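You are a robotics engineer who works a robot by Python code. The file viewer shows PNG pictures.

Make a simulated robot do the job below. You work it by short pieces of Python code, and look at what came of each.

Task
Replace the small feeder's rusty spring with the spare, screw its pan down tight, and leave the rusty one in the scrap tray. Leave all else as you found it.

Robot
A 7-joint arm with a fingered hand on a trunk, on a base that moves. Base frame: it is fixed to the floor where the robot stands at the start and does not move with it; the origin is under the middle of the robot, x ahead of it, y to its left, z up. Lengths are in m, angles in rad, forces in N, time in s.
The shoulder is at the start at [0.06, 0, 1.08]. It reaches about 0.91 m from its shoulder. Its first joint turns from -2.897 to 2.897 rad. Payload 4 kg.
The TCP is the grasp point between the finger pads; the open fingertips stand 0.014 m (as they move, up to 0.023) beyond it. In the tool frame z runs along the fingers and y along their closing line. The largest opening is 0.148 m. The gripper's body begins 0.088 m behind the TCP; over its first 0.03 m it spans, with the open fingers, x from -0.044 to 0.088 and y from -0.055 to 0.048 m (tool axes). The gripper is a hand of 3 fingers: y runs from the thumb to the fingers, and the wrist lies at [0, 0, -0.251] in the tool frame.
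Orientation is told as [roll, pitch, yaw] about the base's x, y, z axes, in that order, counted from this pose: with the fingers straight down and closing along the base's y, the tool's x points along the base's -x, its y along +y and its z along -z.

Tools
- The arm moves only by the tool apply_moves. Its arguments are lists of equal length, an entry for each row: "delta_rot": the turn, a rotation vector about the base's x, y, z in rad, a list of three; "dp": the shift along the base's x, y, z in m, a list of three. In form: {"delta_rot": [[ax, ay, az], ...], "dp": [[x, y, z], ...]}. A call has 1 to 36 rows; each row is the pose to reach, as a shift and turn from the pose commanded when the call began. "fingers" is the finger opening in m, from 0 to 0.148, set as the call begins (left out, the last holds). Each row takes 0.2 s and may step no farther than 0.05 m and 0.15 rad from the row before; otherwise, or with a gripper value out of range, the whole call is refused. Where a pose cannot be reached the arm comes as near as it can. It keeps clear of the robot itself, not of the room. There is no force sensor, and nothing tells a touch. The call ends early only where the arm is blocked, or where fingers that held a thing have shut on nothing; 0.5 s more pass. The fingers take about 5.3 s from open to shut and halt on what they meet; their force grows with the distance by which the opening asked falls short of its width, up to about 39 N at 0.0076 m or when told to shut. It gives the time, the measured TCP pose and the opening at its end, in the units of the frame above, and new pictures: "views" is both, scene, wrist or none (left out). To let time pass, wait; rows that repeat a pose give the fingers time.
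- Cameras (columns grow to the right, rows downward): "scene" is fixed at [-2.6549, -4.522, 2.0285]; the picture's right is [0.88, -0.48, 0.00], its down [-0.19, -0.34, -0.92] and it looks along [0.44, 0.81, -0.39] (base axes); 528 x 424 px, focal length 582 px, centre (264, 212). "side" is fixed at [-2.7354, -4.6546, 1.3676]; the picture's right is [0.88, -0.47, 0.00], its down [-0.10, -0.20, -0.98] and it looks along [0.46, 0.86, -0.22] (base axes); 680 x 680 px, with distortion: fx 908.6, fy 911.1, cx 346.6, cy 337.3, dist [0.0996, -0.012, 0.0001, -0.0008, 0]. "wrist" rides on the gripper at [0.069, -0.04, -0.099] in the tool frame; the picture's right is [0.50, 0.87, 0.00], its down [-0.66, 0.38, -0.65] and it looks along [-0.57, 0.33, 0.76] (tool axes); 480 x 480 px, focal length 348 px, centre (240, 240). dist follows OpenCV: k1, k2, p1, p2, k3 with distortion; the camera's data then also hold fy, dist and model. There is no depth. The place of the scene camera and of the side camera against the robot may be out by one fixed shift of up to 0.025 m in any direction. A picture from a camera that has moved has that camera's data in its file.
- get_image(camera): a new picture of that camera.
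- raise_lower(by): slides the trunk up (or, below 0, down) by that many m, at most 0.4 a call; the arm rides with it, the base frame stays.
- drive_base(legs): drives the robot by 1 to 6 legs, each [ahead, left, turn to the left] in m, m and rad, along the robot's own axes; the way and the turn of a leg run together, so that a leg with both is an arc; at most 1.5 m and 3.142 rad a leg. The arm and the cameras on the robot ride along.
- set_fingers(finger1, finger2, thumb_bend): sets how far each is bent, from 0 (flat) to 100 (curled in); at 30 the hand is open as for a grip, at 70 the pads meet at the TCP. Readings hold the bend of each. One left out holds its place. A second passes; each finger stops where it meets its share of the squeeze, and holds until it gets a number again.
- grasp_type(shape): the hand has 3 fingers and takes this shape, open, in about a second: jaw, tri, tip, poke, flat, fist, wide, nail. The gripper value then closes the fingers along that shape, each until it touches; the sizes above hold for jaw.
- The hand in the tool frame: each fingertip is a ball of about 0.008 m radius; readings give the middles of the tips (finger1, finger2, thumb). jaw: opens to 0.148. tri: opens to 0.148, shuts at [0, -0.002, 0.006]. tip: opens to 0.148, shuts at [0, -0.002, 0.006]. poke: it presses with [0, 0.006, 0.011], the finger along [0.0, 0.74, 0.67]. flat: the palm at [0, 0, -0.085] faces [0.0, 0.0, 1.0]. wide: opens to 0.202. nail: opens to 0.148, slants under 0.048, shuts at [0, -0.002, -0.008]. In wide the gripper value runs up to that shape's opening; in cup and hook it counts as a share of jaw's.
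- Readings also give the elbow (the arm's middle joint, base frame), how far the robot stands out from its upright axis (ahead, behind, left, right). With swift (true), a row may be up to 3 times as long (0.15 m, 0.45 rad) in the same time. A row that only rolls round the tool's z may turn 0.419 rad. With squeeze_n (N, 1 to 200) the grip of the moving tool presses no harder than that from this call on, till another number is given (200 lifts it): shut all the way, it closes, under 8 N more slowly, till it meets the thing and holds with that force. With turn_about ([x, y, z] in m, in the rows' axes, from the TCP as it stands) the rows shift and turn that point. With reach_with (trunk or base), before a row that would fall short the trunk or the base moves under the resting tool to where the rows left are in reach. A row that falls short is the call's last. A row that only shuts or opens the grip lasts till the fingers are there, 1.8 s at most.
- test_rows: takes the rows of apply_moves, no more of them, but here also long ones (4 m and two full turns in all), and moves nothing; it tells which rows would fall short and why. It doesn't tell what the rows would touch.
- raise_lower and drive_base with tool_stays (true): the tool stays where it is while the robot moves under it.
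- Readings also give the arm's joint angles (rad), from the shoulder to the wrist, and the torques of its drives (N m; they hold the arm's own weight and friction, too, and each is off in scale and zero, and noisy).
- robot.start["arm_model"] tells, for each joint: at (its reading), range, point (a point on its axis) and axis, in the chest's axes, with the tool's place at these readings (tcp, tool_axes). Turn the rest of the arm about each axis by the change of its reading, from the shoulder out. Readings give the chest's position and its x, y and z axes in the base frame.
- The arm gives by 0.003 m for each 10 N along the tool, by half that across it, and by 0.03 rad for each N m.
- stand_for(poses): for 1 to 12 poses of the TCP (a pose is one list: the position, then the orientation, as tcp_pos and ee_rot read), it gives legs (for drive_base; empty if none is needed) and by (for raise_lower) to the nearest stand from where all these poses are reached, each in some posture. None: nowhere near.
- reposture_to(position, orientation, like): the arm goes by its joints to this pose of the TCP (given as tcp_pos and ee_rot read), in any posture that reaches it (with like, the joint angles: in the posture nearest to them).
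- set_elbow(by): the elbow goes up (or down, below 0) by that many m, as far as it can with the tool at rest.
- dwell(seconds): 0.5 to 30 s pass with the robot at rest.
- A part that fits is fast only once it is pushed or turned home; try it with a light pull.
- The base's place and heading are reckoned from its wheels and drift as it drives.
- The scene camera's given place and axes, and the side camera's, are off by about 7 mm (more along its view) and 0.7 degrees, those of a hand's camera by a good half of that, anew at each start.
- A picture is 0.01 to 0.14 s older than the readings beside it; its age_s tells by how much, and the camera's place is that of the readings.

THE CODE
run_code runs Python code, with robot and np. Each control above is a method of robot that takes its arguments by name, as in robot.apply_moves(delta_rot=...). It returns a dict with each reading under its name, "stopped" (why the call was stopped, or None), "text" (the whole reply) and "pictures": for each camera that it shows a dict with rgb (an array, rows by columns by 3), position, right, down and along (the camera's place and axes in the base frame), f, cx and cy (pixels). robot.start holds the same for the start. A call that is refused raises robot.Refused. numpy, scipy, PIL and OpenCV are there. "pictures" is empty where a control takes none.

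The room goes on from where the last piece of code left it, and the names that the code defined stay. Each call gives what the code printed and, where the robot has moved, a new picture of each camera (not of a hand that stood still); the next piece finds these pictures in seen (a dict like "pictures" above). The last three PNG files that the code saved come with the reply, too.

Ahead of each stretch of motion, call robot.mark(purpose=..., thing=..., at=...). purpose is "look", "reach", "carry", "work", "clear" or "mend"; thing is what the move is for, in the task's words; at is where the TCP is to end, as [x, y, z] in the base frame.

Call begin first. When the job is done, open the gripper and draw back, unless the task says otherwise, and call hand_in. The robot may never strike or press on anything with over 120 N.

Request:
begin()

```text
The code runs in /workdir/runs/start0.
t: 0.0
tcp_pos: [0.331, -0.3307, 1.1474]
ee_rot: [0.0, 0.0, 0.002]
opening: 0.148
shape: jaw
bend: [30.0, 30.0, 30.0]
fingertips: [[0.0712, 0.0407, 0.006], [-0.0709, 0.0405, 0.0064], [0.0, -0.082, 0.0061]]
joint angles: [1.424, 0.239, 0.663, 1.501, -0.147, 1.452, -2.328]
joint torques: [0.0, -9.03, 0.96, -5.52, 0.02, -0.03, 0.02]
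elbow: [0.0977, -0.1018, 1.401]
trunk travel left (down, up): [-0.515, 0.075]
robot x, y, heading: [0.0002, -0.001, -0.003]
stands out: [0.413, 0.285, 0.328, 0.422]
chest position: [-0.0008, 0.0002, 1.0795]
chest axes: [[1.0, 0.0, 0.0], [0.0, 1.0, 0.0], [0.0, 0.0, 1.0]]
at 0 s; pictures: scene, wrist, side
```

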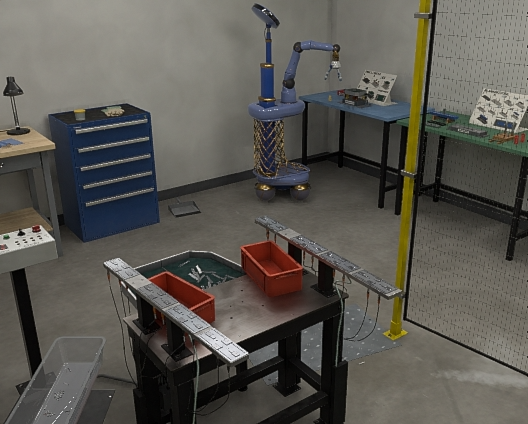

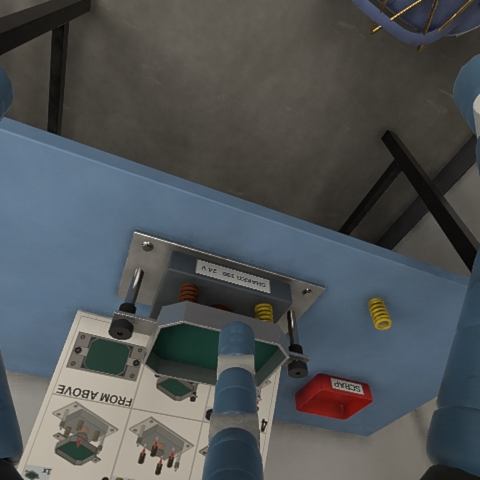

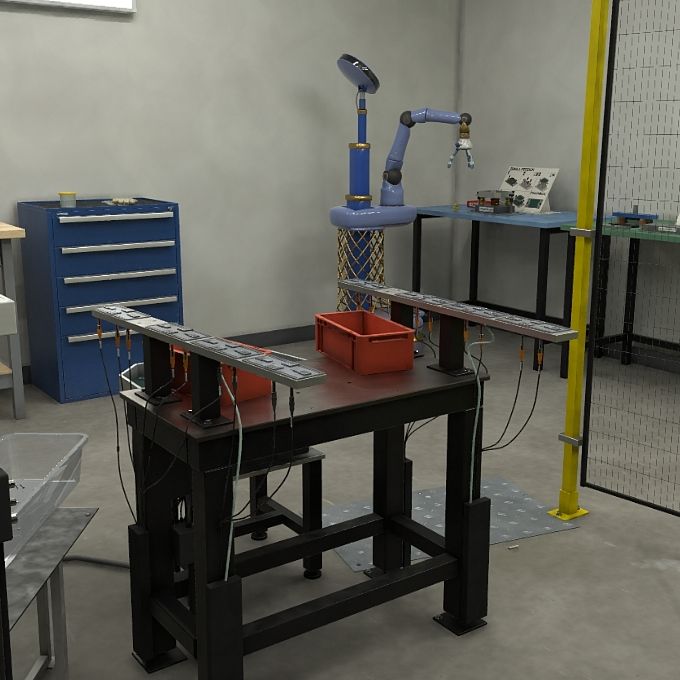

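```python
from PIL import Image
import cv2
s=robot.start
print(s.keys())
for k,p in s['pictures'].items():
    print(k,{a:b for a,b in p.items() if a!='rgb'})
print(s['arm_model'])
def save(img,name,scale=1,box=None,rot=0):
    im=Image.fromarray(np.asarray(img).astype(np.uint8))
    if box: im=im.crop(box)
    im=im.resize((int(im.width*scale),int(im.height*scale)),Image.LANCZOS)
    if rot: im=im.rotate(rot,expand=True,resample=Image.BICUBIC)
    im.save(name)
P=s['pictures']
save(P['wrist']['rgb'],'w.png',2.4,rot=180)
save(P['side']['rgb'],'s.png',6,(420,130,600,260))
save(P['scene']['rgb'],'c.png',7,(290,40,430,140))
```

```text
dict_keys(['stopped', 'text', 't', 'tcp_pos', 'ee_rot', 'opening', 'shape', 'bend', 'fingertips', 'joint angles', 'joint torques', 'elbow', 'trunk travel left (down, up)', 'robot x, y, heading', 'stands out', 'chest position', 'chest axes', 'pictures', 'arm_model'])
scene {'position': array([-2.6549, -4.522 ,  2.0285]), 'right': array([ 0.8794, -0.4761,  0.    ]), 'down': array([-0.1855, -0.3426, -0.921 ]), 'along': array([ 0.4385,  0.8099, -0.3896]), 'f': 582.5, 'cx': 264.0, 'cy': 212.0, 'age_s': 0.022}
wrist {'position': array([ 0.262 , -0.3704,  1.246 ]), 'right': array([-4.991e-01,  8.666e-01, -4.000e-04]), 'down': array([0.656 , 0.378 , 0.6533]), 'along': array([ 0.5663,  0.3258, -0.7571]), 'f': 348.3, 'cx': 240.0, 'cy': 240.0, 'age_s': 0.025}
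side {'position': array([-2.7354, -4.6546,  1.3676]), 'right': array([ 0.8824, -0.4705,  0.    ]), 'down': array([-0.104 , -0.195 , -0.9753]), 'along': array([ 0.4589,  0.8606, -0.221 ]), 'f': 908.6, 'cx': 346.6, 'cy': 337.3, 'fy': 911.1, 'dist': array([ 0.0996, -0.012 ,  0.0001, -0.0008,  0.    ]), 'model': 'radial', 'age_s': 0.05}
{'at': [1.42419, 0.23859, 0.6627, 1.50116, -0.14678, 1.45159, -2.32792], 'range': [[-2.86234, 2.86234], [-1.46608, 2.05949], [-2.56563, 2.56563], [0.03491, 2.56563], [-2.86234, 2.86234], [-2.00713, 2.00713], [-3.00197, 3.00197]], 'point': [[0.06, 0.0, -0.1617], [0.06, 0.0, 0.0002], [0.0635, -0.0236, 0.0983], [0.0979, -0.103, 0.3205], [0.172, -0.1805, 0.3441], [0.3306, -0.3306, 0.3181], [0.3306, -0.3306, 0.2481]], 'axis': [[0.0, 0.0, -1.0], [0.9893, 0.146, 0.0], [0.0345, -0.2338, 0.9717], [0.6925, 0.7066, 0.1454], [0.7212, -0.6826, -0.1182], [0.6874, 0.7263, 0.0002], [0.0007, -0.0004, -1.0]], 'slides': [False, False, False, False, False, False, False], 'tcp': [0.3307, -0.3307, 0.0674], 'tool_axes': [[-1.0, 0.0009, -0.0007], [0.0009, 1.0, -0.0004], [0.0007, -0.0004, -1.0]]}
at 0 s; pictures: w.png, s.png, c.png
```

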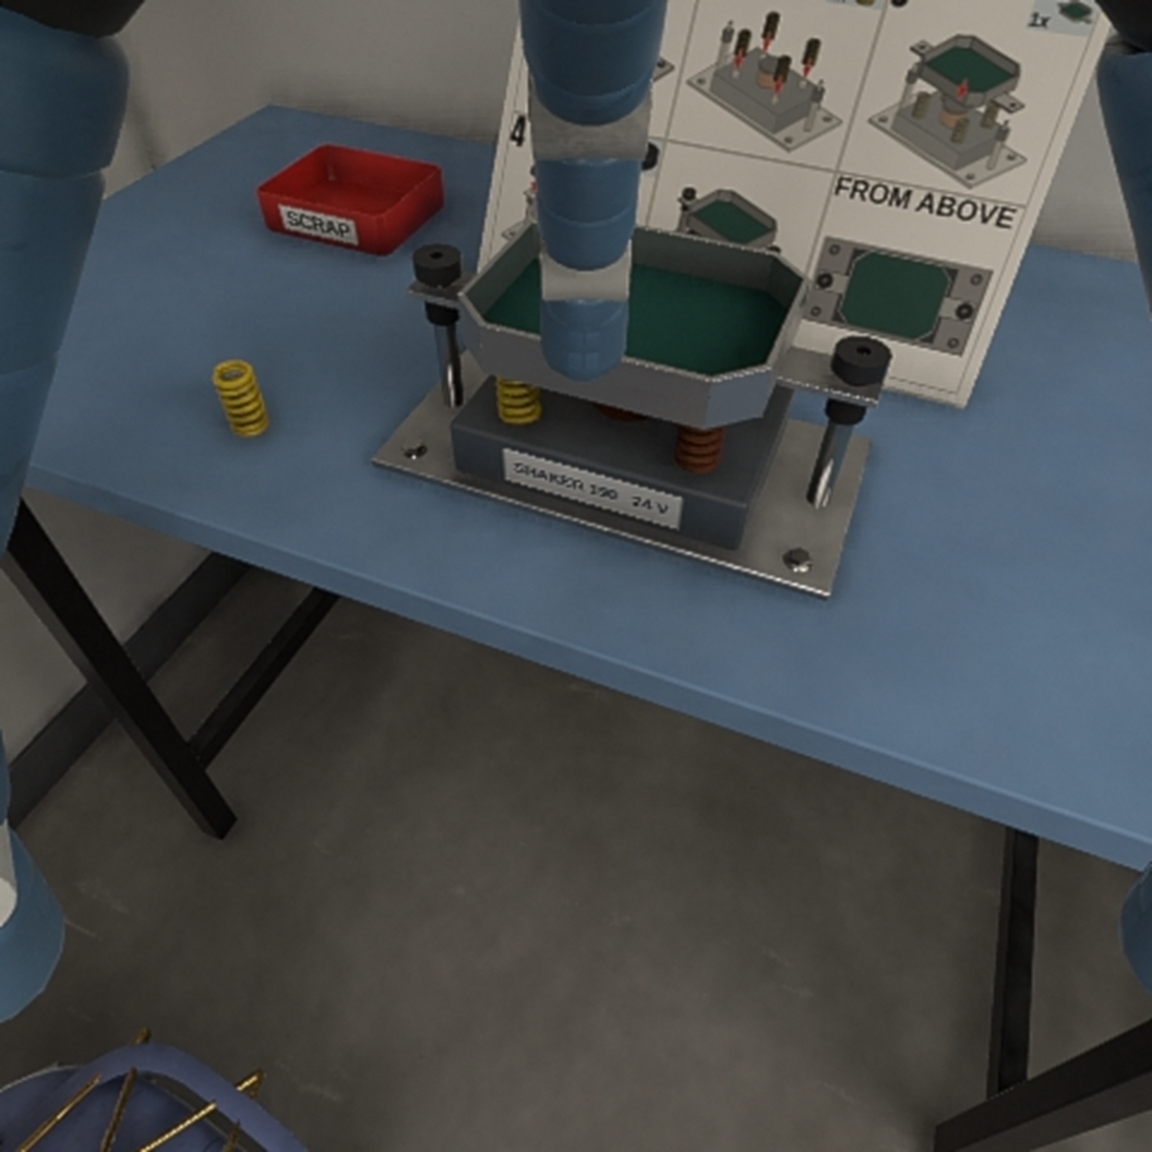

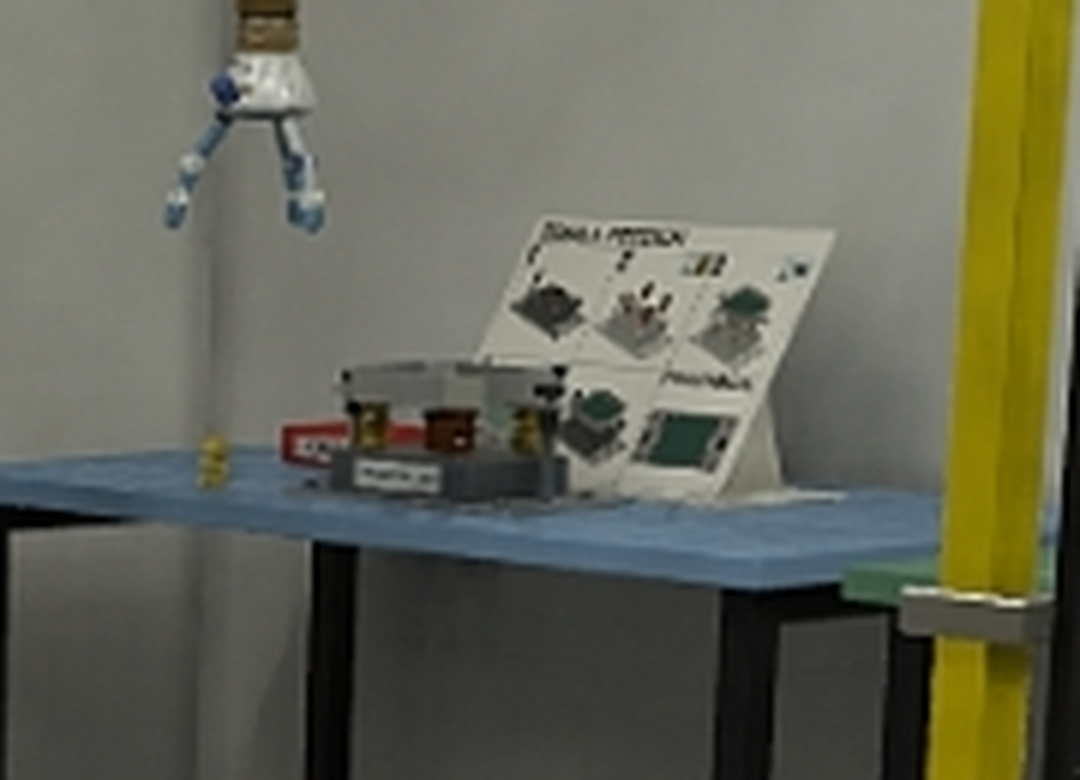

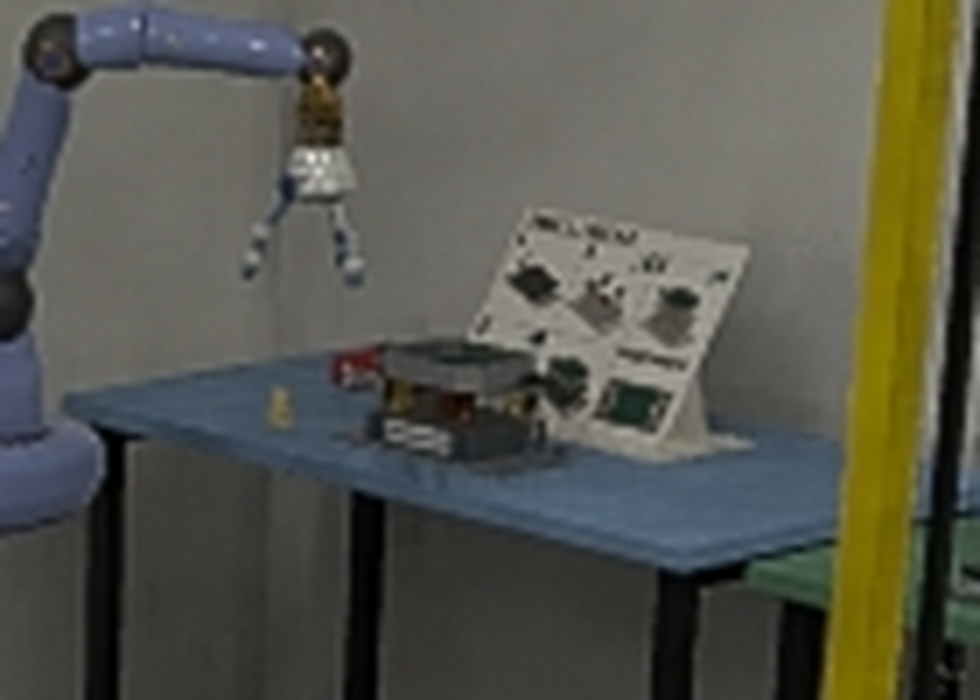

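```python
save(P['wrist']['rgb'],'w1.png',6,(90,215,290,400),rot=180)
save(P['wrist']['rgb'],'w2.png',6,(220,260,420,440),rot=180)
save(P['wrist']['rgb'],'w3.png',5,(10,300,290,480),rot=180)
def ray(p,u,v):
    x=(u-p['cx'])/p['f']; y=(v-p['cy'])/p.get('fy',p['f'])
    if 'dist' in p:
        K=np.array([[p['f'],0,p['cx']],[0,p['fy'],p['cy']],[0,0,1]])
        x,y=cv2.undistortPoints(np.array([[[u,v]]],float),K,np.array(p['dist']))[0,0]
    d=p['along']+x*p['right']+y*p['down']
    return np.array(p['position']),d/np.linalg.norm(d)
def proj(p,X):
    d=np.array(X)-p['position']; z=d@p['along']; x=d@p['right']/z; y=d@p['down']/z
    if 'dist' in p:
        k1,k2,p1,p2,k3=p['dist']; r2=x*x+y*y; k=1+k1*r2+k2*r2**2
        x,y=x*k+2*p1*x*y+p2*(r2+2*x*x),y*k+p1*(r2+2*y*y)+2*p2*x*y
    return np.array([p['cx']+p['f']*x,p['cy']+p.get('fy',p['f'])*y]).T
def tri(*obs):
    A=np.zeros((3,3));b=np.zeros(3)
    for p,u,v in obs:
        o,d=ray(p,u,v);M=np.eye(3)-np.outer(d,d);A+=M;b+=M@o
    X=np.linalg.solve(A,b)
    return X,[np.round(proj(p,X)-[u,v],1) for p,u,v in obs]
def onz(p,u,v,z):
    o,d=ray(p,u,v);return o+d*(z-o[2])/d[2]
W0=P['wrist'];S0=P['side'];C0=P['scene']
def w(u,v): return (W0,480-u/2.4,480-v/2.4)
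def sd(u,v): return (S0,420+u/6,130+v/6)
def sc(u,v): return (C0,290+u/7,40+v/7)
print('spare bottom',tri(w(250,425),sd(213,487),sc(280,425)))
print('spare top',tri(w(233,373),sd(213,437),sc(280,390)))
print('nut R',tri(w(861,350),sd(552,368)))
print('nut L',tri(w(437,257),sd(346,372)))
print('table corner', tri(sd(750,560),sc(680,565)))
print(proj(S0,[0.331,-0.3307-0.082,1.141])*6-np.array([420,130])*6,proj(S0,[0.331-0.071,-0.3307+0.041,1.141])*6-np.array([420,130])*6)
```

```text
spare bottom (array([0.55191893, 0.06688688, 0.85846884]), [array([ 0.2, -3.5]), array([-0.,  3.]), array([ 0.3, -2.5])])
spare top (array([0.54361304, 0.05609021, 0.91035845]), [array([ 1.5, -4.7]), array([0.1, 3.1]), array([ 0.5, -2.6])])
nut R (array([ 0.66861044, -0.31790662,  1.00407897]), [array([-8.5,  9.8]), array([-1.7,  1.9])])
nut L (array([ 0.61419277, -0.07380333,  1.00066968]), [array([ 0.9, -0.7]), array([ 0.3, -0.1])])
table corner (array([ 0.33633028, -1.03024851,  0.90592851]), [array([-0.1, -0. ]), array([0.1, 0. ])])
[320.84662379 248.92744319] [182.31886419 245.95330283]
at 0 s; pictures: w1.png, w2.png, w3.png
```

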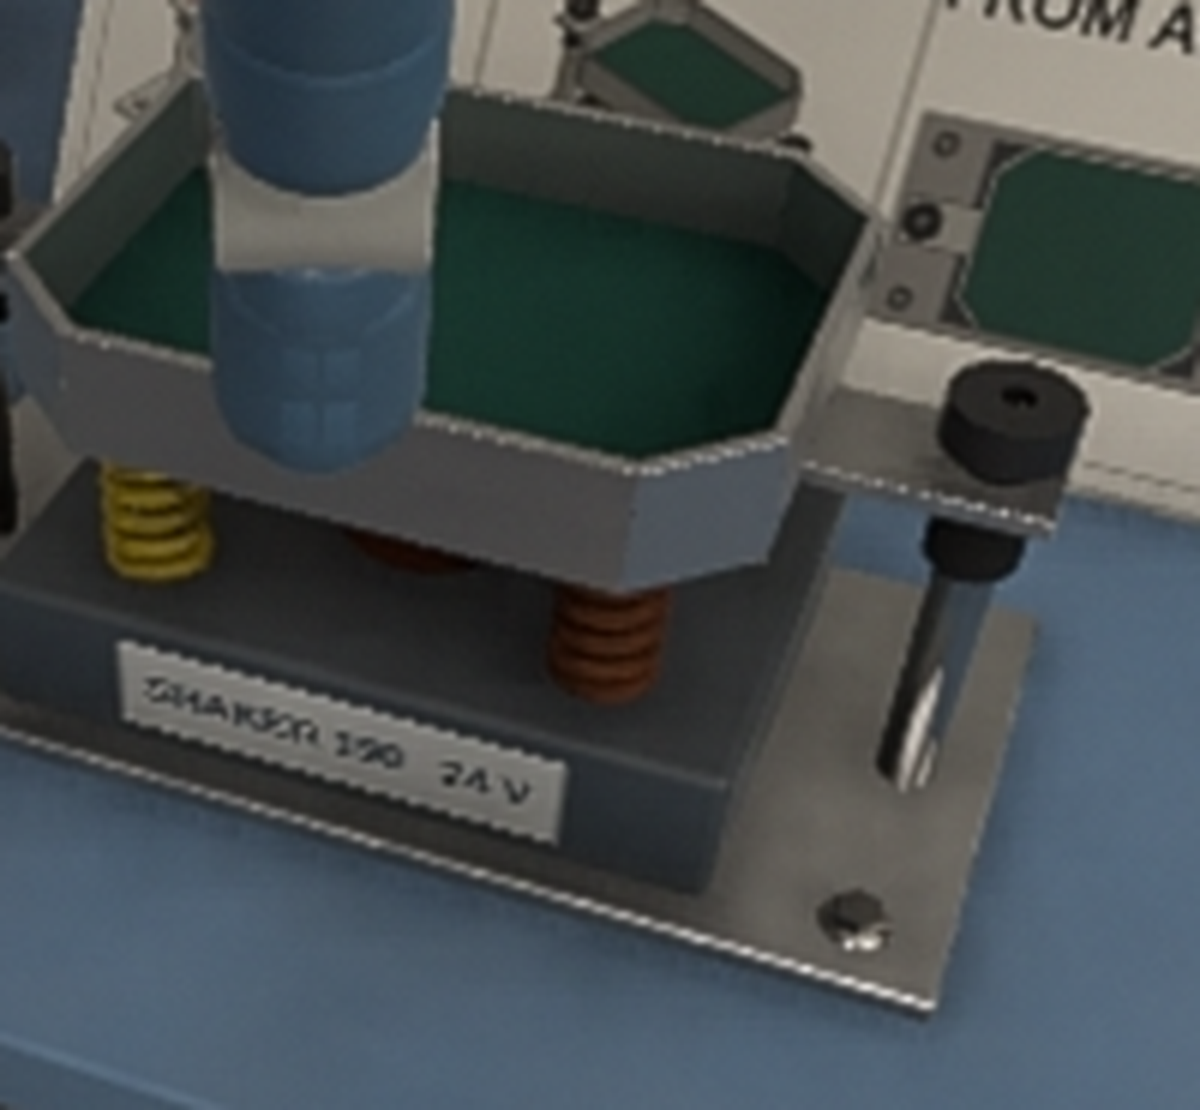

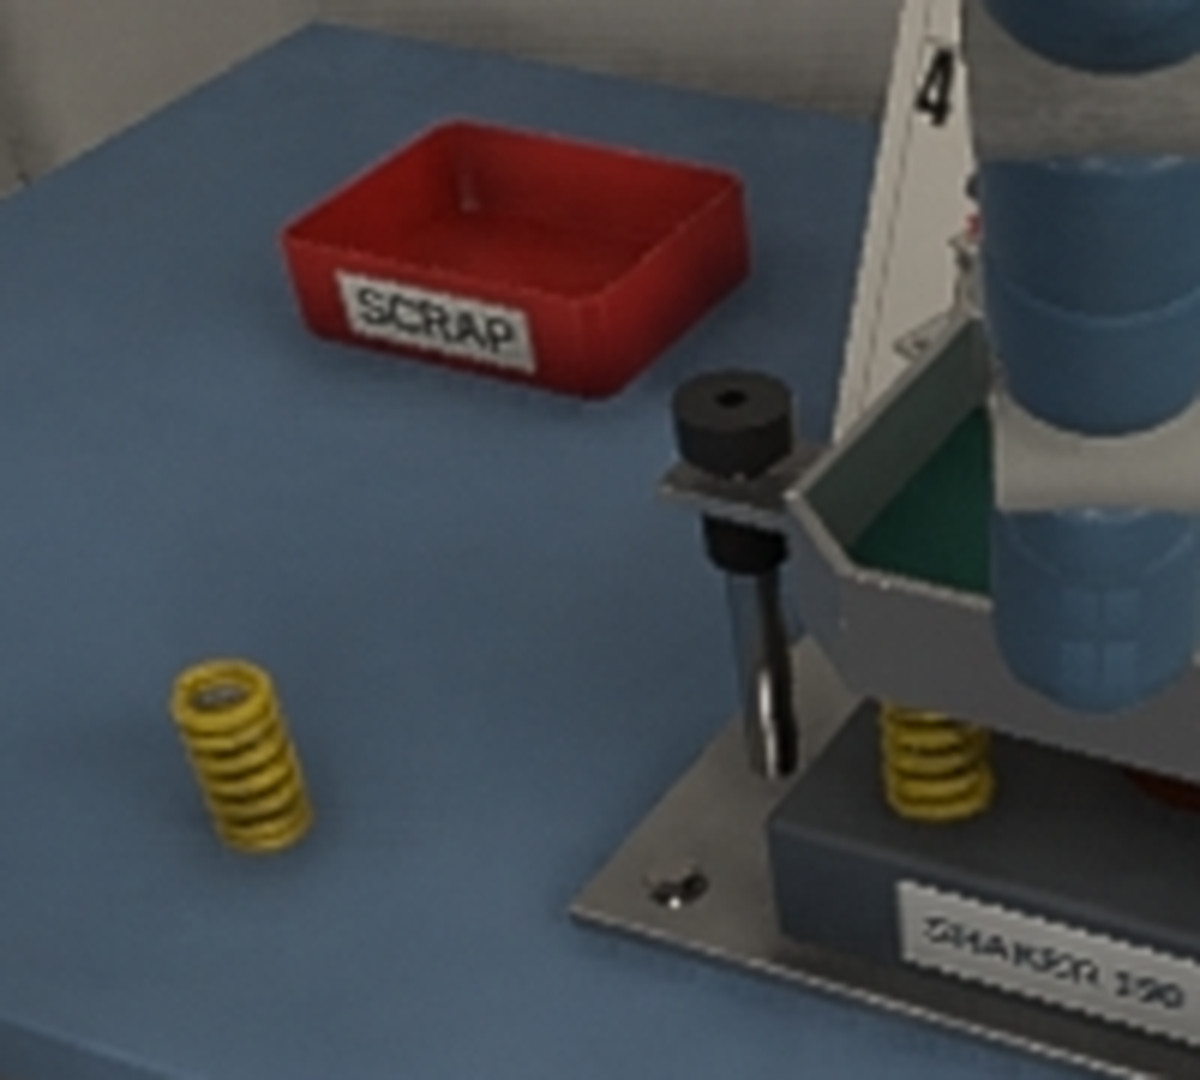

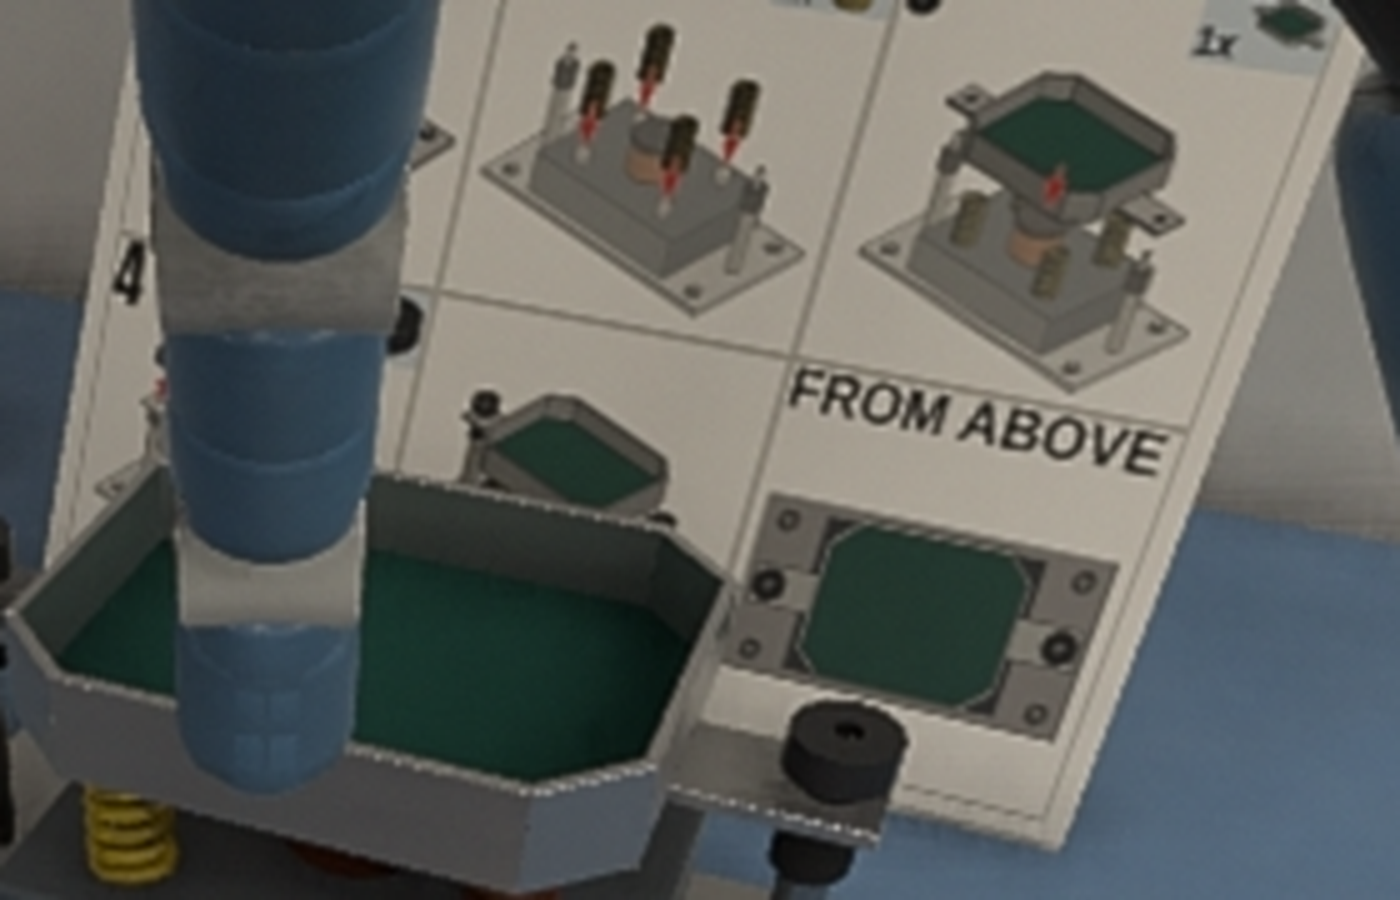

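```python
from scipy.spatial.transform import Rotation as Rot
R0=np.diag([-1.,1,-1])
def Rtool(r): return Rot.from_euler('xyz',r['ee_rot']).as_matrix()@R0
tips=np.array(s['tcp_pos'])+np.array(s['fingertips'])@Rtool(s).T
print((proj(S0,tips)-[420,130])*6,(proj(C0,tips)-[290,40])*7)
def sd(u,v): return (S0,420+(u+11)/6,130+(v+28)/6)
print('spare bottom',tri(w(250,425),sd(213,487)))
print('spare top',tri(w(233,373),sd(213,437)))
print('nut R',tri(w(861,350),sd(552,368)))
print('nut L',tri(w(437,257),sd(346,372)))
def w1(u,v): return (W0,290-u/6,400-v/6)
def w2(u,v): return (W0,420-u/6,440-v/6)
for z in (0.83,0.85):
    print(z,'plate',onz(*w1(935,1010),z),onz(*w2(570,912),z),onz(*w1(1037,622),z))
    print('edge',onz(*w(30,462),z),onz(*w(1150,838),z),'far',onz(*w(270,106),z),onz(*w(1140,262),z))
    print('spare',onz(*w2(265,828),z),'tray',onz(*w2(310,335),z),onz(*w2(605,400),z),onz(*w2(750,272),z),'card',onz(*w(965,407),z))
for z in (0.96,0.98):
    print(z,'nuts',onz(*w1(1018,397),z),onz(*w2(731,398),z))
    print('pan',[np.round(onz(*w1(*q),z)[:2],3) for q in [(10,255),(68,330),(632,470),(785,438),(875,218),(795,152),(195,80)]])
```

```text
[[182.35011383 245.54434235]
 [305.78939932 242.37902058]
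 [321.00243168 248.59334734]] [[260.6418811  256.70247771]
 [354.84025677 247.53916401]
 [365.82745751 267.38429996]]
spare bottom (array([0.57267261, 0.08459992, 0.84600761]), [array([-2.8,  0.7]), array([-0.8, -0. ])])
spare top (array([0.56722862, 0.07666654, 0.89826039]), [array([-2.1,  0.5]), array([-0.5, -0. ])])
nut R (array([ 0.69415933, -0.31133216,  0.98070428]), [array([-4.4,  5.1]), array([-1. ,  1.1])])
nut L (array([ 0.65804313, -0.03594287,  0.9693153 ]), [array([ 1.3, -1.1]), array([ 0.4, -0.2])])
0.83 plate [ 0.64012136 -0.34162939  0.83      ] [ 0.59553035 -0.00290137  0.83      ] [ 0.80390576 -0.31846053  0.83      ]
edge [0.46728058 0.216866   0.83      ] [ 0.56630703 -0.53814438  0.83      ] far [1.06475273 0.5423753  0.83      ] [ 1.19698132 -0.46549579  0.83      ]
spare [0.5790016  0.10406914 0.83      ] tray [0.82078226 0.31453354 0.83      ] [0.83951221 0.17716481 0.83      ] [0.95565587 0.19117513 0.83      ] card [ 0.8819602  -0.37110301  0.83      ]
0.85 plate [ 0.62194245 -0.34301259  0.85      ] [ 0.57949524 -0.02056957  0.85      ] [ 0.7778526  -0.32095762  0.85      ]
edge [0.45741132 0.18863206 0.85      ] [ 0.55167689 -0.53007974  0.85      ] far [1.02615885 0.49849187 0.85      ] [ 1.15203029 -0.46092388  0.85      ]
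spare [0.56376114 0.08125813 0.85      ] tray [0.79391773 0.28160405 0.85      ] [0.8117472  0.15083958 0.85      ] [0.92230703 0.16417633 0.85      ] card [ 0.85215442 -0.37106921  0.85      ]
0.96 nuts [ 0.71220027 -0.30645488  0.96      ] [ 0.67689672 -0.02276845  0.96      ]
pan [array([ 0.645, -0.065]), array([ 0.624, -0.097]), array([ 0.641, -0.239]), array([ 0.669, -0.265]), array([ 0.772, -0.25 ]), array([ 0.794, -0.219]), array([ 0.747, -0.057])]
0.98 nuts [ 0.68071774 -0.31092657  0.98      ] [ 0.64788297 -0.04707835  0.98      ]
pan [array([ 0.618, -0.086]), array([ 0.598, -0.116]), array([ 0.614, -0.248]), array([ 0.641, -0.272]), array([ 0.736, -0.258]), array([ 0.757, -0.23 ]), array([ 0.713, -0.079])]
at 0 s; pictures: none, as the robot has not moved
```

```python
save(S0['rgb'],'s.png',5,(310,90,510,320))
save(C0['rgb'],'c.png',5,(230,30,430,220))
for rr in (0.24,0.27):
    a=np.linspace(0,2*np.pi,72)
    q=proj(S0,np.c_[rr*np.cos(a),rr*np.sin(a),np.full(72,0.83)]);print(rr,(q.min(0)-[310+1.8,90+4.7])*5,(q.max(0)-[310+1.8,90+4.7])*5)
poses=[[0.69,-0.31,0.98,0,0,0],[0.655,-0.04,0.98,0,0,0],[0.57,0.09,0.88,0,0,0],[0.57,0.29,0.87,0,0,0],[0.69,-0.31,1.08,0,0,0],[0.64,-0.42,0.86,0,0,0]]
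print(robot.stand_for(poses=poses)['text'])
print(robot.stand_for(poses=poses+[[0.85,0.22,0.89,0,0,0]])['text'])
print(robot.stand_for(poses=poses+[[0.85,0.22,0.89,0.1,-0.3,0]])['text'])
```

```text
0.24 [160.18112618 627.0662567 ] [566.86618671 667.92343779]
0.27 [134.80445247 624.73629943] [592.48288781 670.7235384 ]
legs: [[0.225, -0.075, 0.0]]
by: 0.0
legs: [[0.45, -0.075, 0.0]]
by: -0.2
legs: [[0.225, -0.075, 0.0]]
by: 0.0
at 0 s; pictures: scene, wrist, side, s.png, c.png
```

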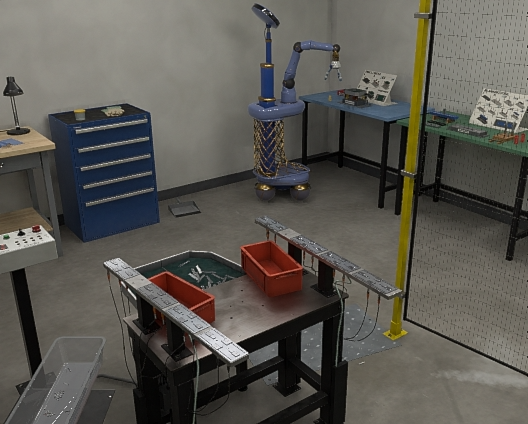

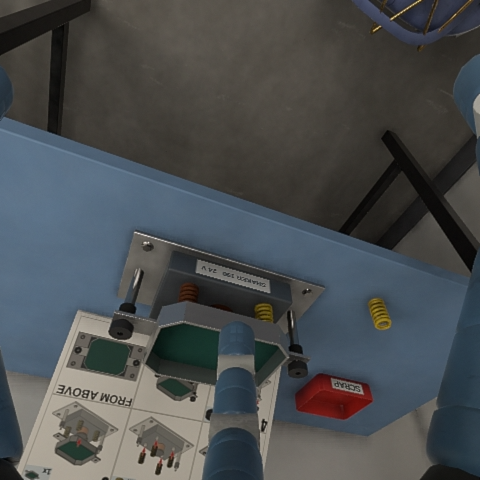

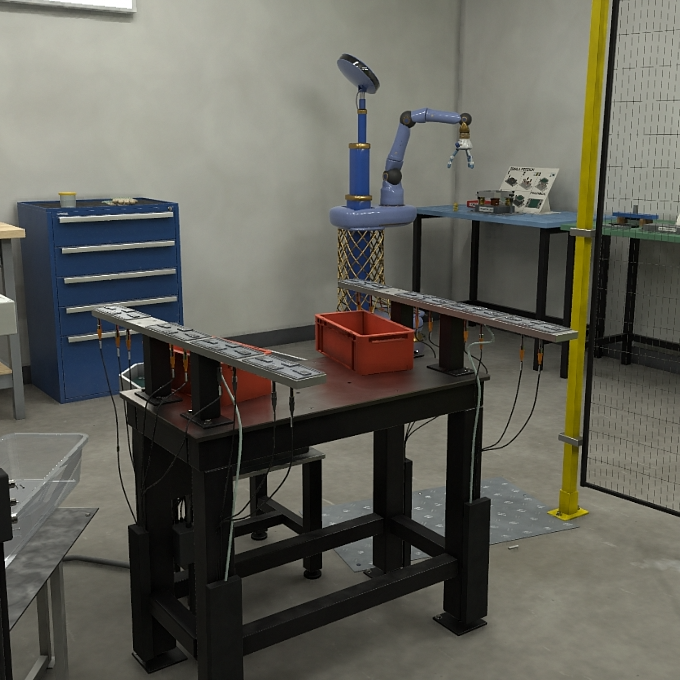

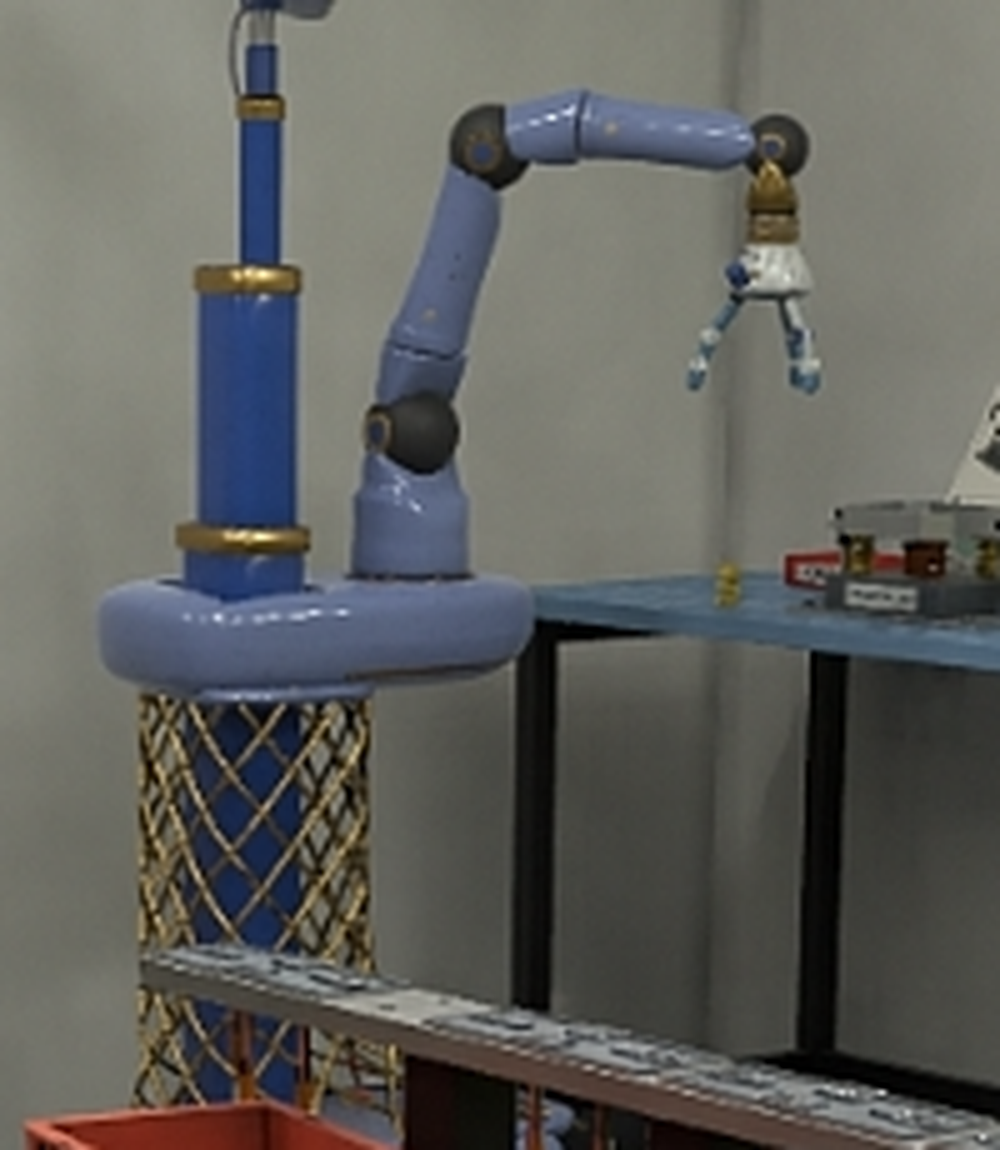

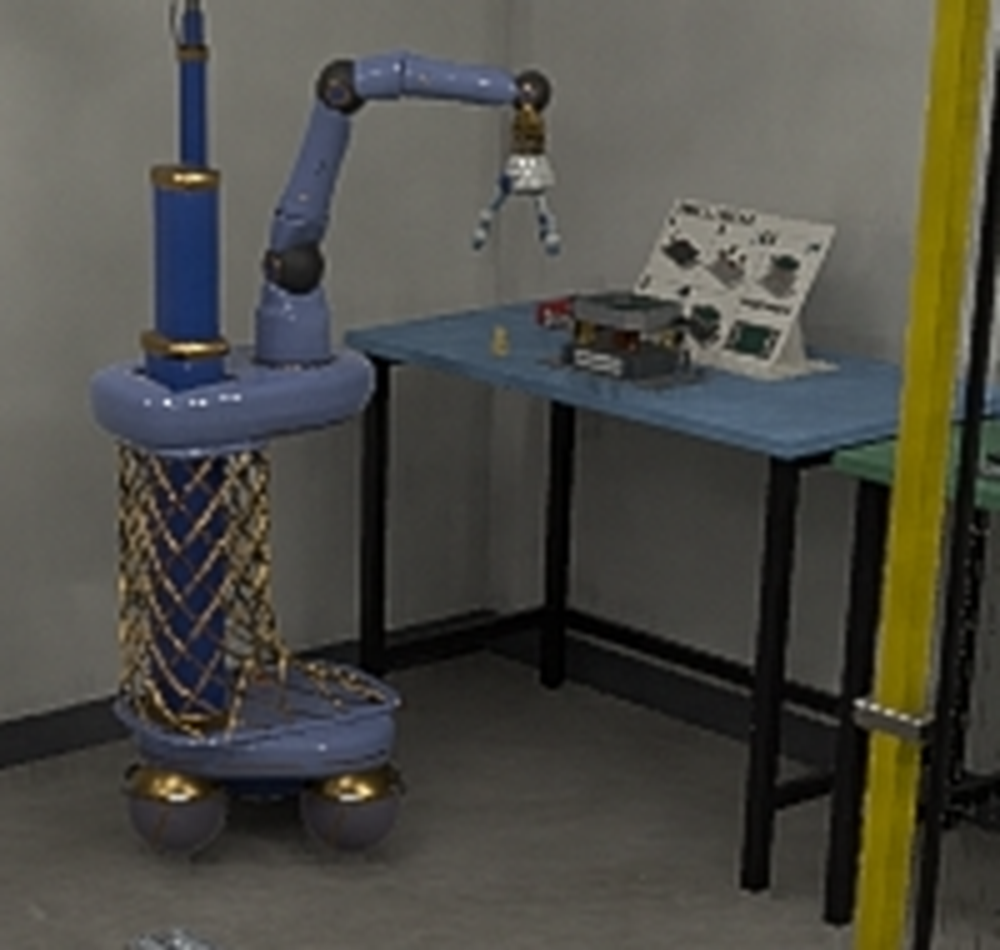

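```python
robot.mark(purpose='reach',thing="small feeder's right pan nut",at=[0.546,-0.406,1.147])
r=robot.drive_base(legs=[[0.215,-0.075,0.0]])
print(r['text'])
V=[]
def snap():
    g=robot.get_image(camera='wrist'); p=g['pictures']['wrist']; 
    p['r']={k:v for k,v in (g if 'tcp_pos' in g else r).items() if k!='pictures'}
    V.append(p); return len(V)-1
W0['r']={k:v for k,v in s.items() if k!='pictures'};V.append(W0)
i=snap(); print({a:b for a,b in V[i].items() if a!='rgb'})
save(V[i]['rgb'],'w.png',2.4,rot=180)
```

```text
t: 2.1
tcp_pos: [0.5527, -0.4064, 1.1466]
ee_rot: [0.002, 0.0, 0.005]
opening: 0.148
shape: jaw
bend: [30.0, 30.0, 30.0]
fingertips: [[0.0712, 0.0407, 0.006], [-0.0709, 0.0405, 0.0064], [0.0, -0.082, 0.0061]]
joint angles: [1.424, 0.239, 0.663, 1.501, -0.147, 1.452, -2.328]
joint torques: [0.27, -9.43, 0.99, -5.25, 0.12, -0.12, -0.02]
elbow: [0.3182, -0.1794, 1.4015]
trunk travel left (down, up): [-0.515, 0.075]
robot x, y, heading: [0.2201, -0.0755, 0.008]
stands out: [0.413, 0.353, 0.328, 0.422]
chest position: [0.2203, -0.0771, 1.0804]
chest axes: [[1.0, 0.0058, 0.0005], [-0.0058, 1.0, 0.0], [-0.0005, 0.0, 1.0]]
{'position': array([ 0.4839, -0.445 ,  1.2451]), 'right': array([-5.033e-01,  8.641e-01,  1.000e-04]), 'down': array([0.6536, 0.3807, 0.6541]), 'along': array([ 0.5652,  0.3294, -0.7563]), 'f': 348.3, 'cx': 240.0, 'cy': 240.0, 'age_s': 0.055, 'r': {'stopped': None, 'text': 't: 2.1\ntcp_pos: [0.5527, -0.4064, 1.1466]\nee_rot: [0.002, 0.0, 0.005]\nopening: 0.148\nshape: jaw\nbend: [30.0, 30.0, 30.0]\nfingertips: [[0.0712, 0.0407, 0.006], [-0.0709, 0.0405, 0.0064], [0.0, -0.082, 0.0061]]\njoint angles: [1.424, 0.239, 0.663, 1.501, -0.147, 1.452, -2.328]\njoint torques: [0.27, -9.43, 0.99, -5.25, 0.12, -0.12, -0.02]\nelbow: [0.3182, -0.1794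, 1.4015]\ntrunk travel left (down, up): [-0.515, 0.075]\nrobot x, y, heading: [0.2201, -0.0755, 0.008]\nstands out: [0.413, 0.353, 0.328, 0.422]\nchest position: [0.2203, -0.0771, 1.0804]\nchest axes: [[1.0, 0.0058, 0.0005], [-0.0058, 1.0, 0.0], [-0.0005, 0.0, 1.0]]', 't': 2.1, 'tcp_pos': [0.5527, -0.4064, 1.1466], 'ee_rot': [0.002, 0.0, 0.005], 'opening': 0.148, 'shape': 'jaw', 'bend': [30.0, 30.0, 30.0], 'fingertips': [[0.0712, 0.0407, 0.006], [-0.0709, 0.0405, 0.0064], [0.0, -0.082, 0.0061]], 'joint angles': [1.424, 0.239, 0.663, 1.501, -0.147, 1.452, -2.328], 'joint torques': [0.27, -9.43, 0.99, -5.25, 0.12, -0.12, -0.02], 'elbow': [0.3182, -0.1794, 1.4015], 'trunk travel left (down, up)': [-0.515, 0.075], 'robot x, y, heading': [0.2201, -0.0755, 0.008], 'stands out': [0.413, 0.353, 0.328, 0.422], 'chest position': [0.2203, -0.0771, 1.0804], 'chest axes': [[1.0, 0.0058, 0.0005], [-0.0058, 1.0, 0.0], [-0.0005, 0.0, 1.0]]}}
at 2 s; pictures: scene, wrist, side, w.png
```

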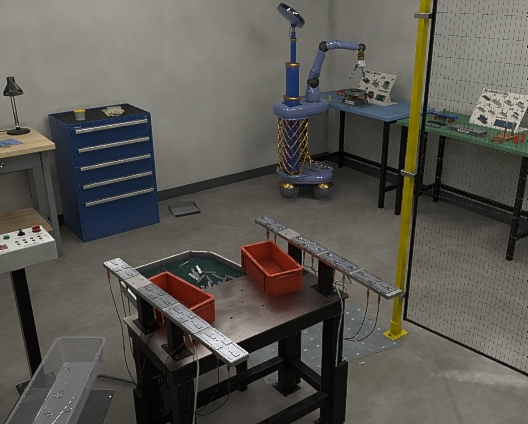

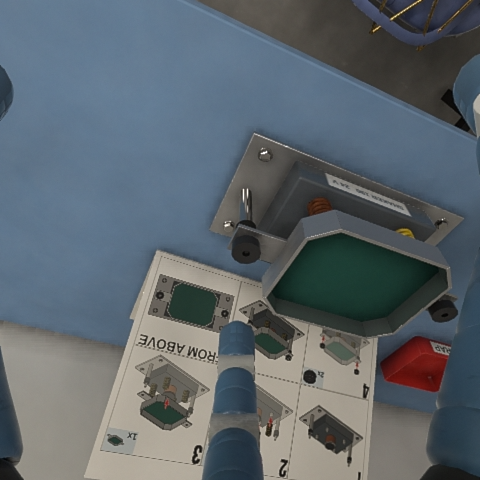

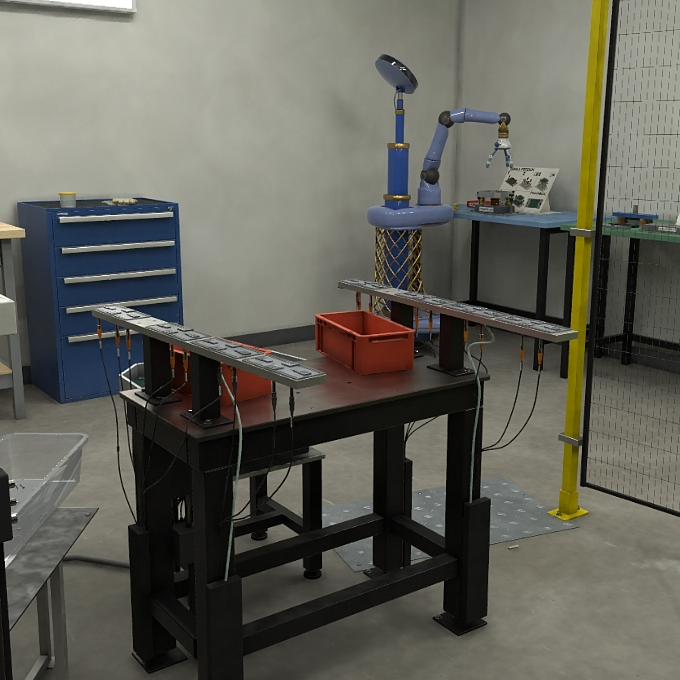

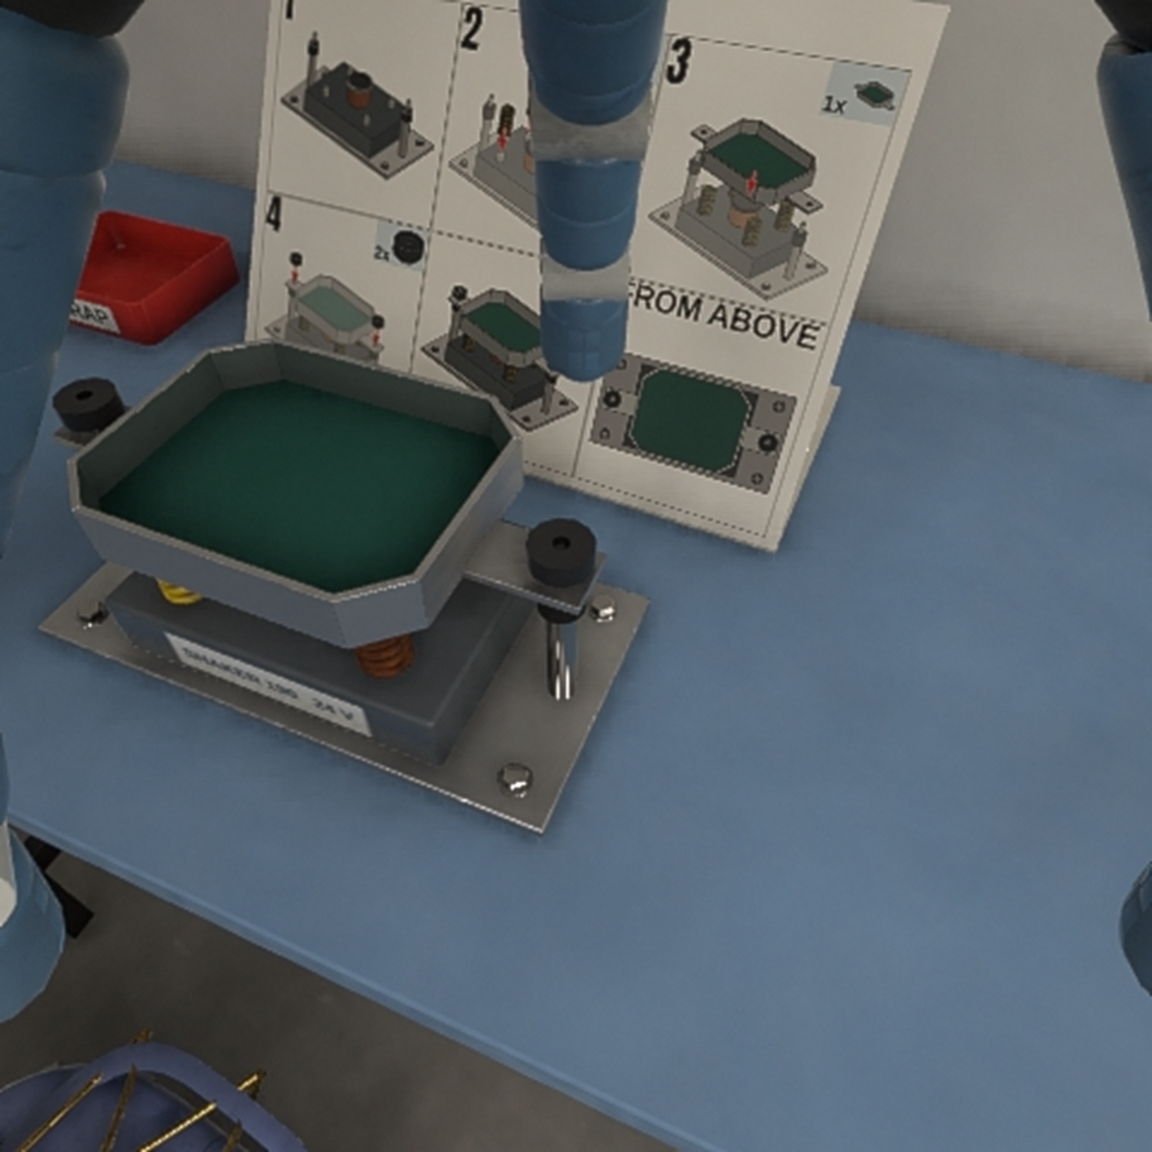

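```python
def q(i,u,v): return (V[i],480-u/2.4,480-v/2.4)
def q0(t): return (V[0],t[1],t[2])
pts={'nutR':(w1(1018,397),q(1,562,543)),'nutL':(w2(731,398),q(1,85,392)),
'plFR':(w1(935,1010),q(1,541,830)),'plFL':(w2(570,912),q(1,40,627)),'plBR':(w1(1037,622),q(1,649,598)),
'p1':(w1(10,255),q(1,70,462)),'p2':(w1(68,330),q(1,74,507)),'p3':(w1(632,470),q(1,335,600)),'p4':(w1(785,438),q(1,419,580)),'p5':(w1(875,218),q(1,521,436)),'p6':(w1(795,152),q(1,497,397)),
'card':(w(965,407),q(1,776,550)),'trayFR':(w2(600,298),q(1,138,303)),'trayBR':(w2(742,175),q(1,231,235)),'trayBL':(w2(455,120),q(1,108,211))}
for k,o in pts.items():
    X,e=tri(*o);print(k,np.round(X,4),e)
```

```text
nutR [ 0.7091 -0.3066  0.9623] [array([0.2, 0.3]), array([-0.2, -0.3])]
nutL [ 0.6719 -0.0264  0.965 ] [array([0.4, 1. ]), array([-0.6, -1.1])]
plFR [ 0.6285 -0.3413  0.8437] [array([0.6, 0.7]), array([-0.7, -0.9])]
plFL [ 0.5854 -0.0135  0.844 ] [array([0.4, 0.7]), array([-0.5, -0.7])]
plBR [ 0.794  -0.3183  0.8387] [array([0.5, 0.7]), array([-0.5, -0.8])]
p1 [ 0.6249 -0.0804  0.9754] [array([0.2, 0.4]), array([-0.3, -0.4])]
p2 [ 0.6042 -0.111   0.9768] [array([0.4, 1. ]), array([-0.7, -1.1])]
p3 [ 0.6257 -0.2445  0.9713] [array([-0.,  0.]), array([0., 0.])]
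p4 [ 0.6515 -0.2694  0.9727] [array([0. , 0.1]), array([-0. , -0.1])]
p5 [ 0.7583 -0.2527  0.9681] [array([0.1, 0.3]), array([-0.1, -0.3])]
p6 [ 0.7802 -0.2231  0.9674] [array([-0.,  0.]), array([0., 0.])]
card [ 0.8791 -0.3704  0.8325] [array([0.3, 0.4]), array([-0.3, -0.4])]
trayFR [0.8273 0.1593 0.8818] [array([0.2, 0.7]), array([-0.3, -0.7])]
trayBR [0.9545 0.1889 0.8737] [array([0.3, 1. ]), array([-0.5, -1.1])]
trayBL [0.9247 0.3138 0.8793] [array([0.2, 0.5]), array([-0.2, -0.5])]
at 2 s; pictures: none, as the robot has not moved
```

```python
cmdP=np.array(r['tcp_pos']); cmdE=np.array([0.001,0,0.003])   # tracked commanded pose (roll,pitch about base axes applied AFTER yaw; yaw unwrapped)
def Rof(e): return Rot.from_rotvec([e[0],e[1],0])*Rot.from_rotvec([0,0,e[2]])
LOG=[]
def rows_for(wps,step=0.035,rstep=0.145):
    P_=cmdP.copy();E_=cmdE.copy();rows=[]
    for wp in wps:
        p=np.array(wp[0],float) if wp[0] is not None else P_.copy()
        e=wp[1]
        e=E_.copy() if e is None else (np.array([E_[0],E_[1],e]) if np.isscalar(e) else np.array(e,float))
        st=wp[2] if len(wp)>2 else step
        n=max(1,int(np.ceil(np.linalg.norm(p-P_)/st-1e-9)),int(np.ceil(np.linalg.norm(e-E_)/rstep-1e-9)))
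        for k in range(1,n+1): rows.append((P_+(p-P_)*k/n,E_+(e-E_)*k/n))
        P_,E_=p,e
    return rows
def enc(rows):
    Ri=Rof(cmdE).inv()
    return dict(dp=[(p-cmdP).tolist() for p,e in rows],delta_rot=[(Rof(e)*Ri).as_rotvec().tolist() for p,e in rows])
def show(r):
    er=(Rot.from_euler('xyz',r['ee_rot'])*Rof(cmdE).inv()).as_rotvec()
    print('t',r['t'],'stop',r['stopped'],'tcp',r['tcp_pos'],'err',np.round((np.array(r['tcp_pos'])-cmdP)*1e3,1),'rerr',np.round(er,3),'yaw %.3f'%cmdE[2],'open',r['opening'],r['bend'])
    print('   q',r['joint angles'],'tau',r['joint torques'],'trunk',r['trunk travel left (down, up)'])
def send(rows,**kw):
    global cmdP,cmdE,r
    r=robot.apply_moves(**enc(rows),**kw)
    cmdP,cmdE=rows[-1][0].copy(),rows[-1][1].copy()
    LOG.append((cmdP.copy(),cmdE.copy(),{k:v for k,v in r.items() if k!='pictures'}))
    show(r)
    if r['stopped']: print(r['text']); raise RuntimeError('stopped')
    return r
def go(wps,step=0.035,rstep=0.145,**kw): return send(rows_for(wps,step,rstep),**kw)
def test(wps): print(robot.test_rows(**enc(rows_for(wps,0.1,0.4)))['text'])
def snap():
    g=robot.get_image(camera='wrist'); p=g['pictures']['wrist']
    p['r']={k:v for k,v in r.items() if k!='pictures'}; p['cmd']=(cmdP.copy(),cmdE.copy())
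    V.append(p); return len(V)-1
def look(name=None):
    i=snap(); save(V[i]['rgb'],name or f'v{i}.png',2.4,rot=180); print('view',i); return i
wps=[([0.65,-0.344,1.10],[0,0,-1.2]),([0.695,-0.314,1.07],-2.4),([0.707,-0.307,1.045],-3.5),([0.707,-0.307,1.02],-4.5)]
test(wps)
robot.mark(purpose='reach',thing="small feeder's right pan nut",at=[0.707,-0.307,0.968])
for wp in wps[:3]:
    go([wp],fingers=0.055); look()
```

```text
would fall short: row 10, 11, 12, 13 (row 10: joint 6, 7 at its end (1 is at the shoulder); short by 0.002 m and 0.977 rad; another posture of the arm reaches the last pose; with reach_with the robot looks for a place from which the rows are in reach)
fingertips at the last pose, as now bent (base frame): [[0.682, -0.385, 1.014], [0.652, -0.246, 1.014], [0.787, -0.289, 1.014]]
t 4.3 stop None tcp [0.6515, -0.3435, 1.1012] err [1.5 0.5 1.2] rerr [-0.006 -0.001 -0.001] yaw -1.200 open 0.0483 [62.0, 62.0, 56.0]
   q [1.023, 0.325, 0.513, 1.513, -0.166, 1.344, -0.859] tau [0.33, -11.31, 1.25, -5.22, 0.12, -0.08, 0.0] trunk [-0.515, 0.075]
view 2
t 6.8 stop None tcp [0.6947, -0.3138, 1.0701] err [-0.3  0.2  0.1] rerr [ 0.001 -0.     0.004] yaw -2.400 open 0.0554 [55.0, 55.0, 55.0]
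   q [0.78, 0.394, 0.347, 1.485, -0.134, 1.288, 0.41] tau [-0.57, -12.33, 0.63, -5.56, 0.08, 0.06, 0.05] trunk [-0.515, 0.075]
view 3
t 8.9 stop None tcp [0.7066, -0.3068, 1.0443] err [-0.4  0.2 -0.7] rerr [ 0.004 -0.003  0.001] yaw -3.500 open 0.0554 [55.0, 55.0, 55.0]
   q [0.593, 0.414, 0.124, 1.511, -0.049, 1.22, 1.475] tau [0.36, -12.64, 0.1, -5.71, 0.02, -0.11, -0.01] trunk [-0.515, 0.075]
view 4
at 9 s; pictures: scene, wrist, side, v2.png, v3.png, v4.png
```

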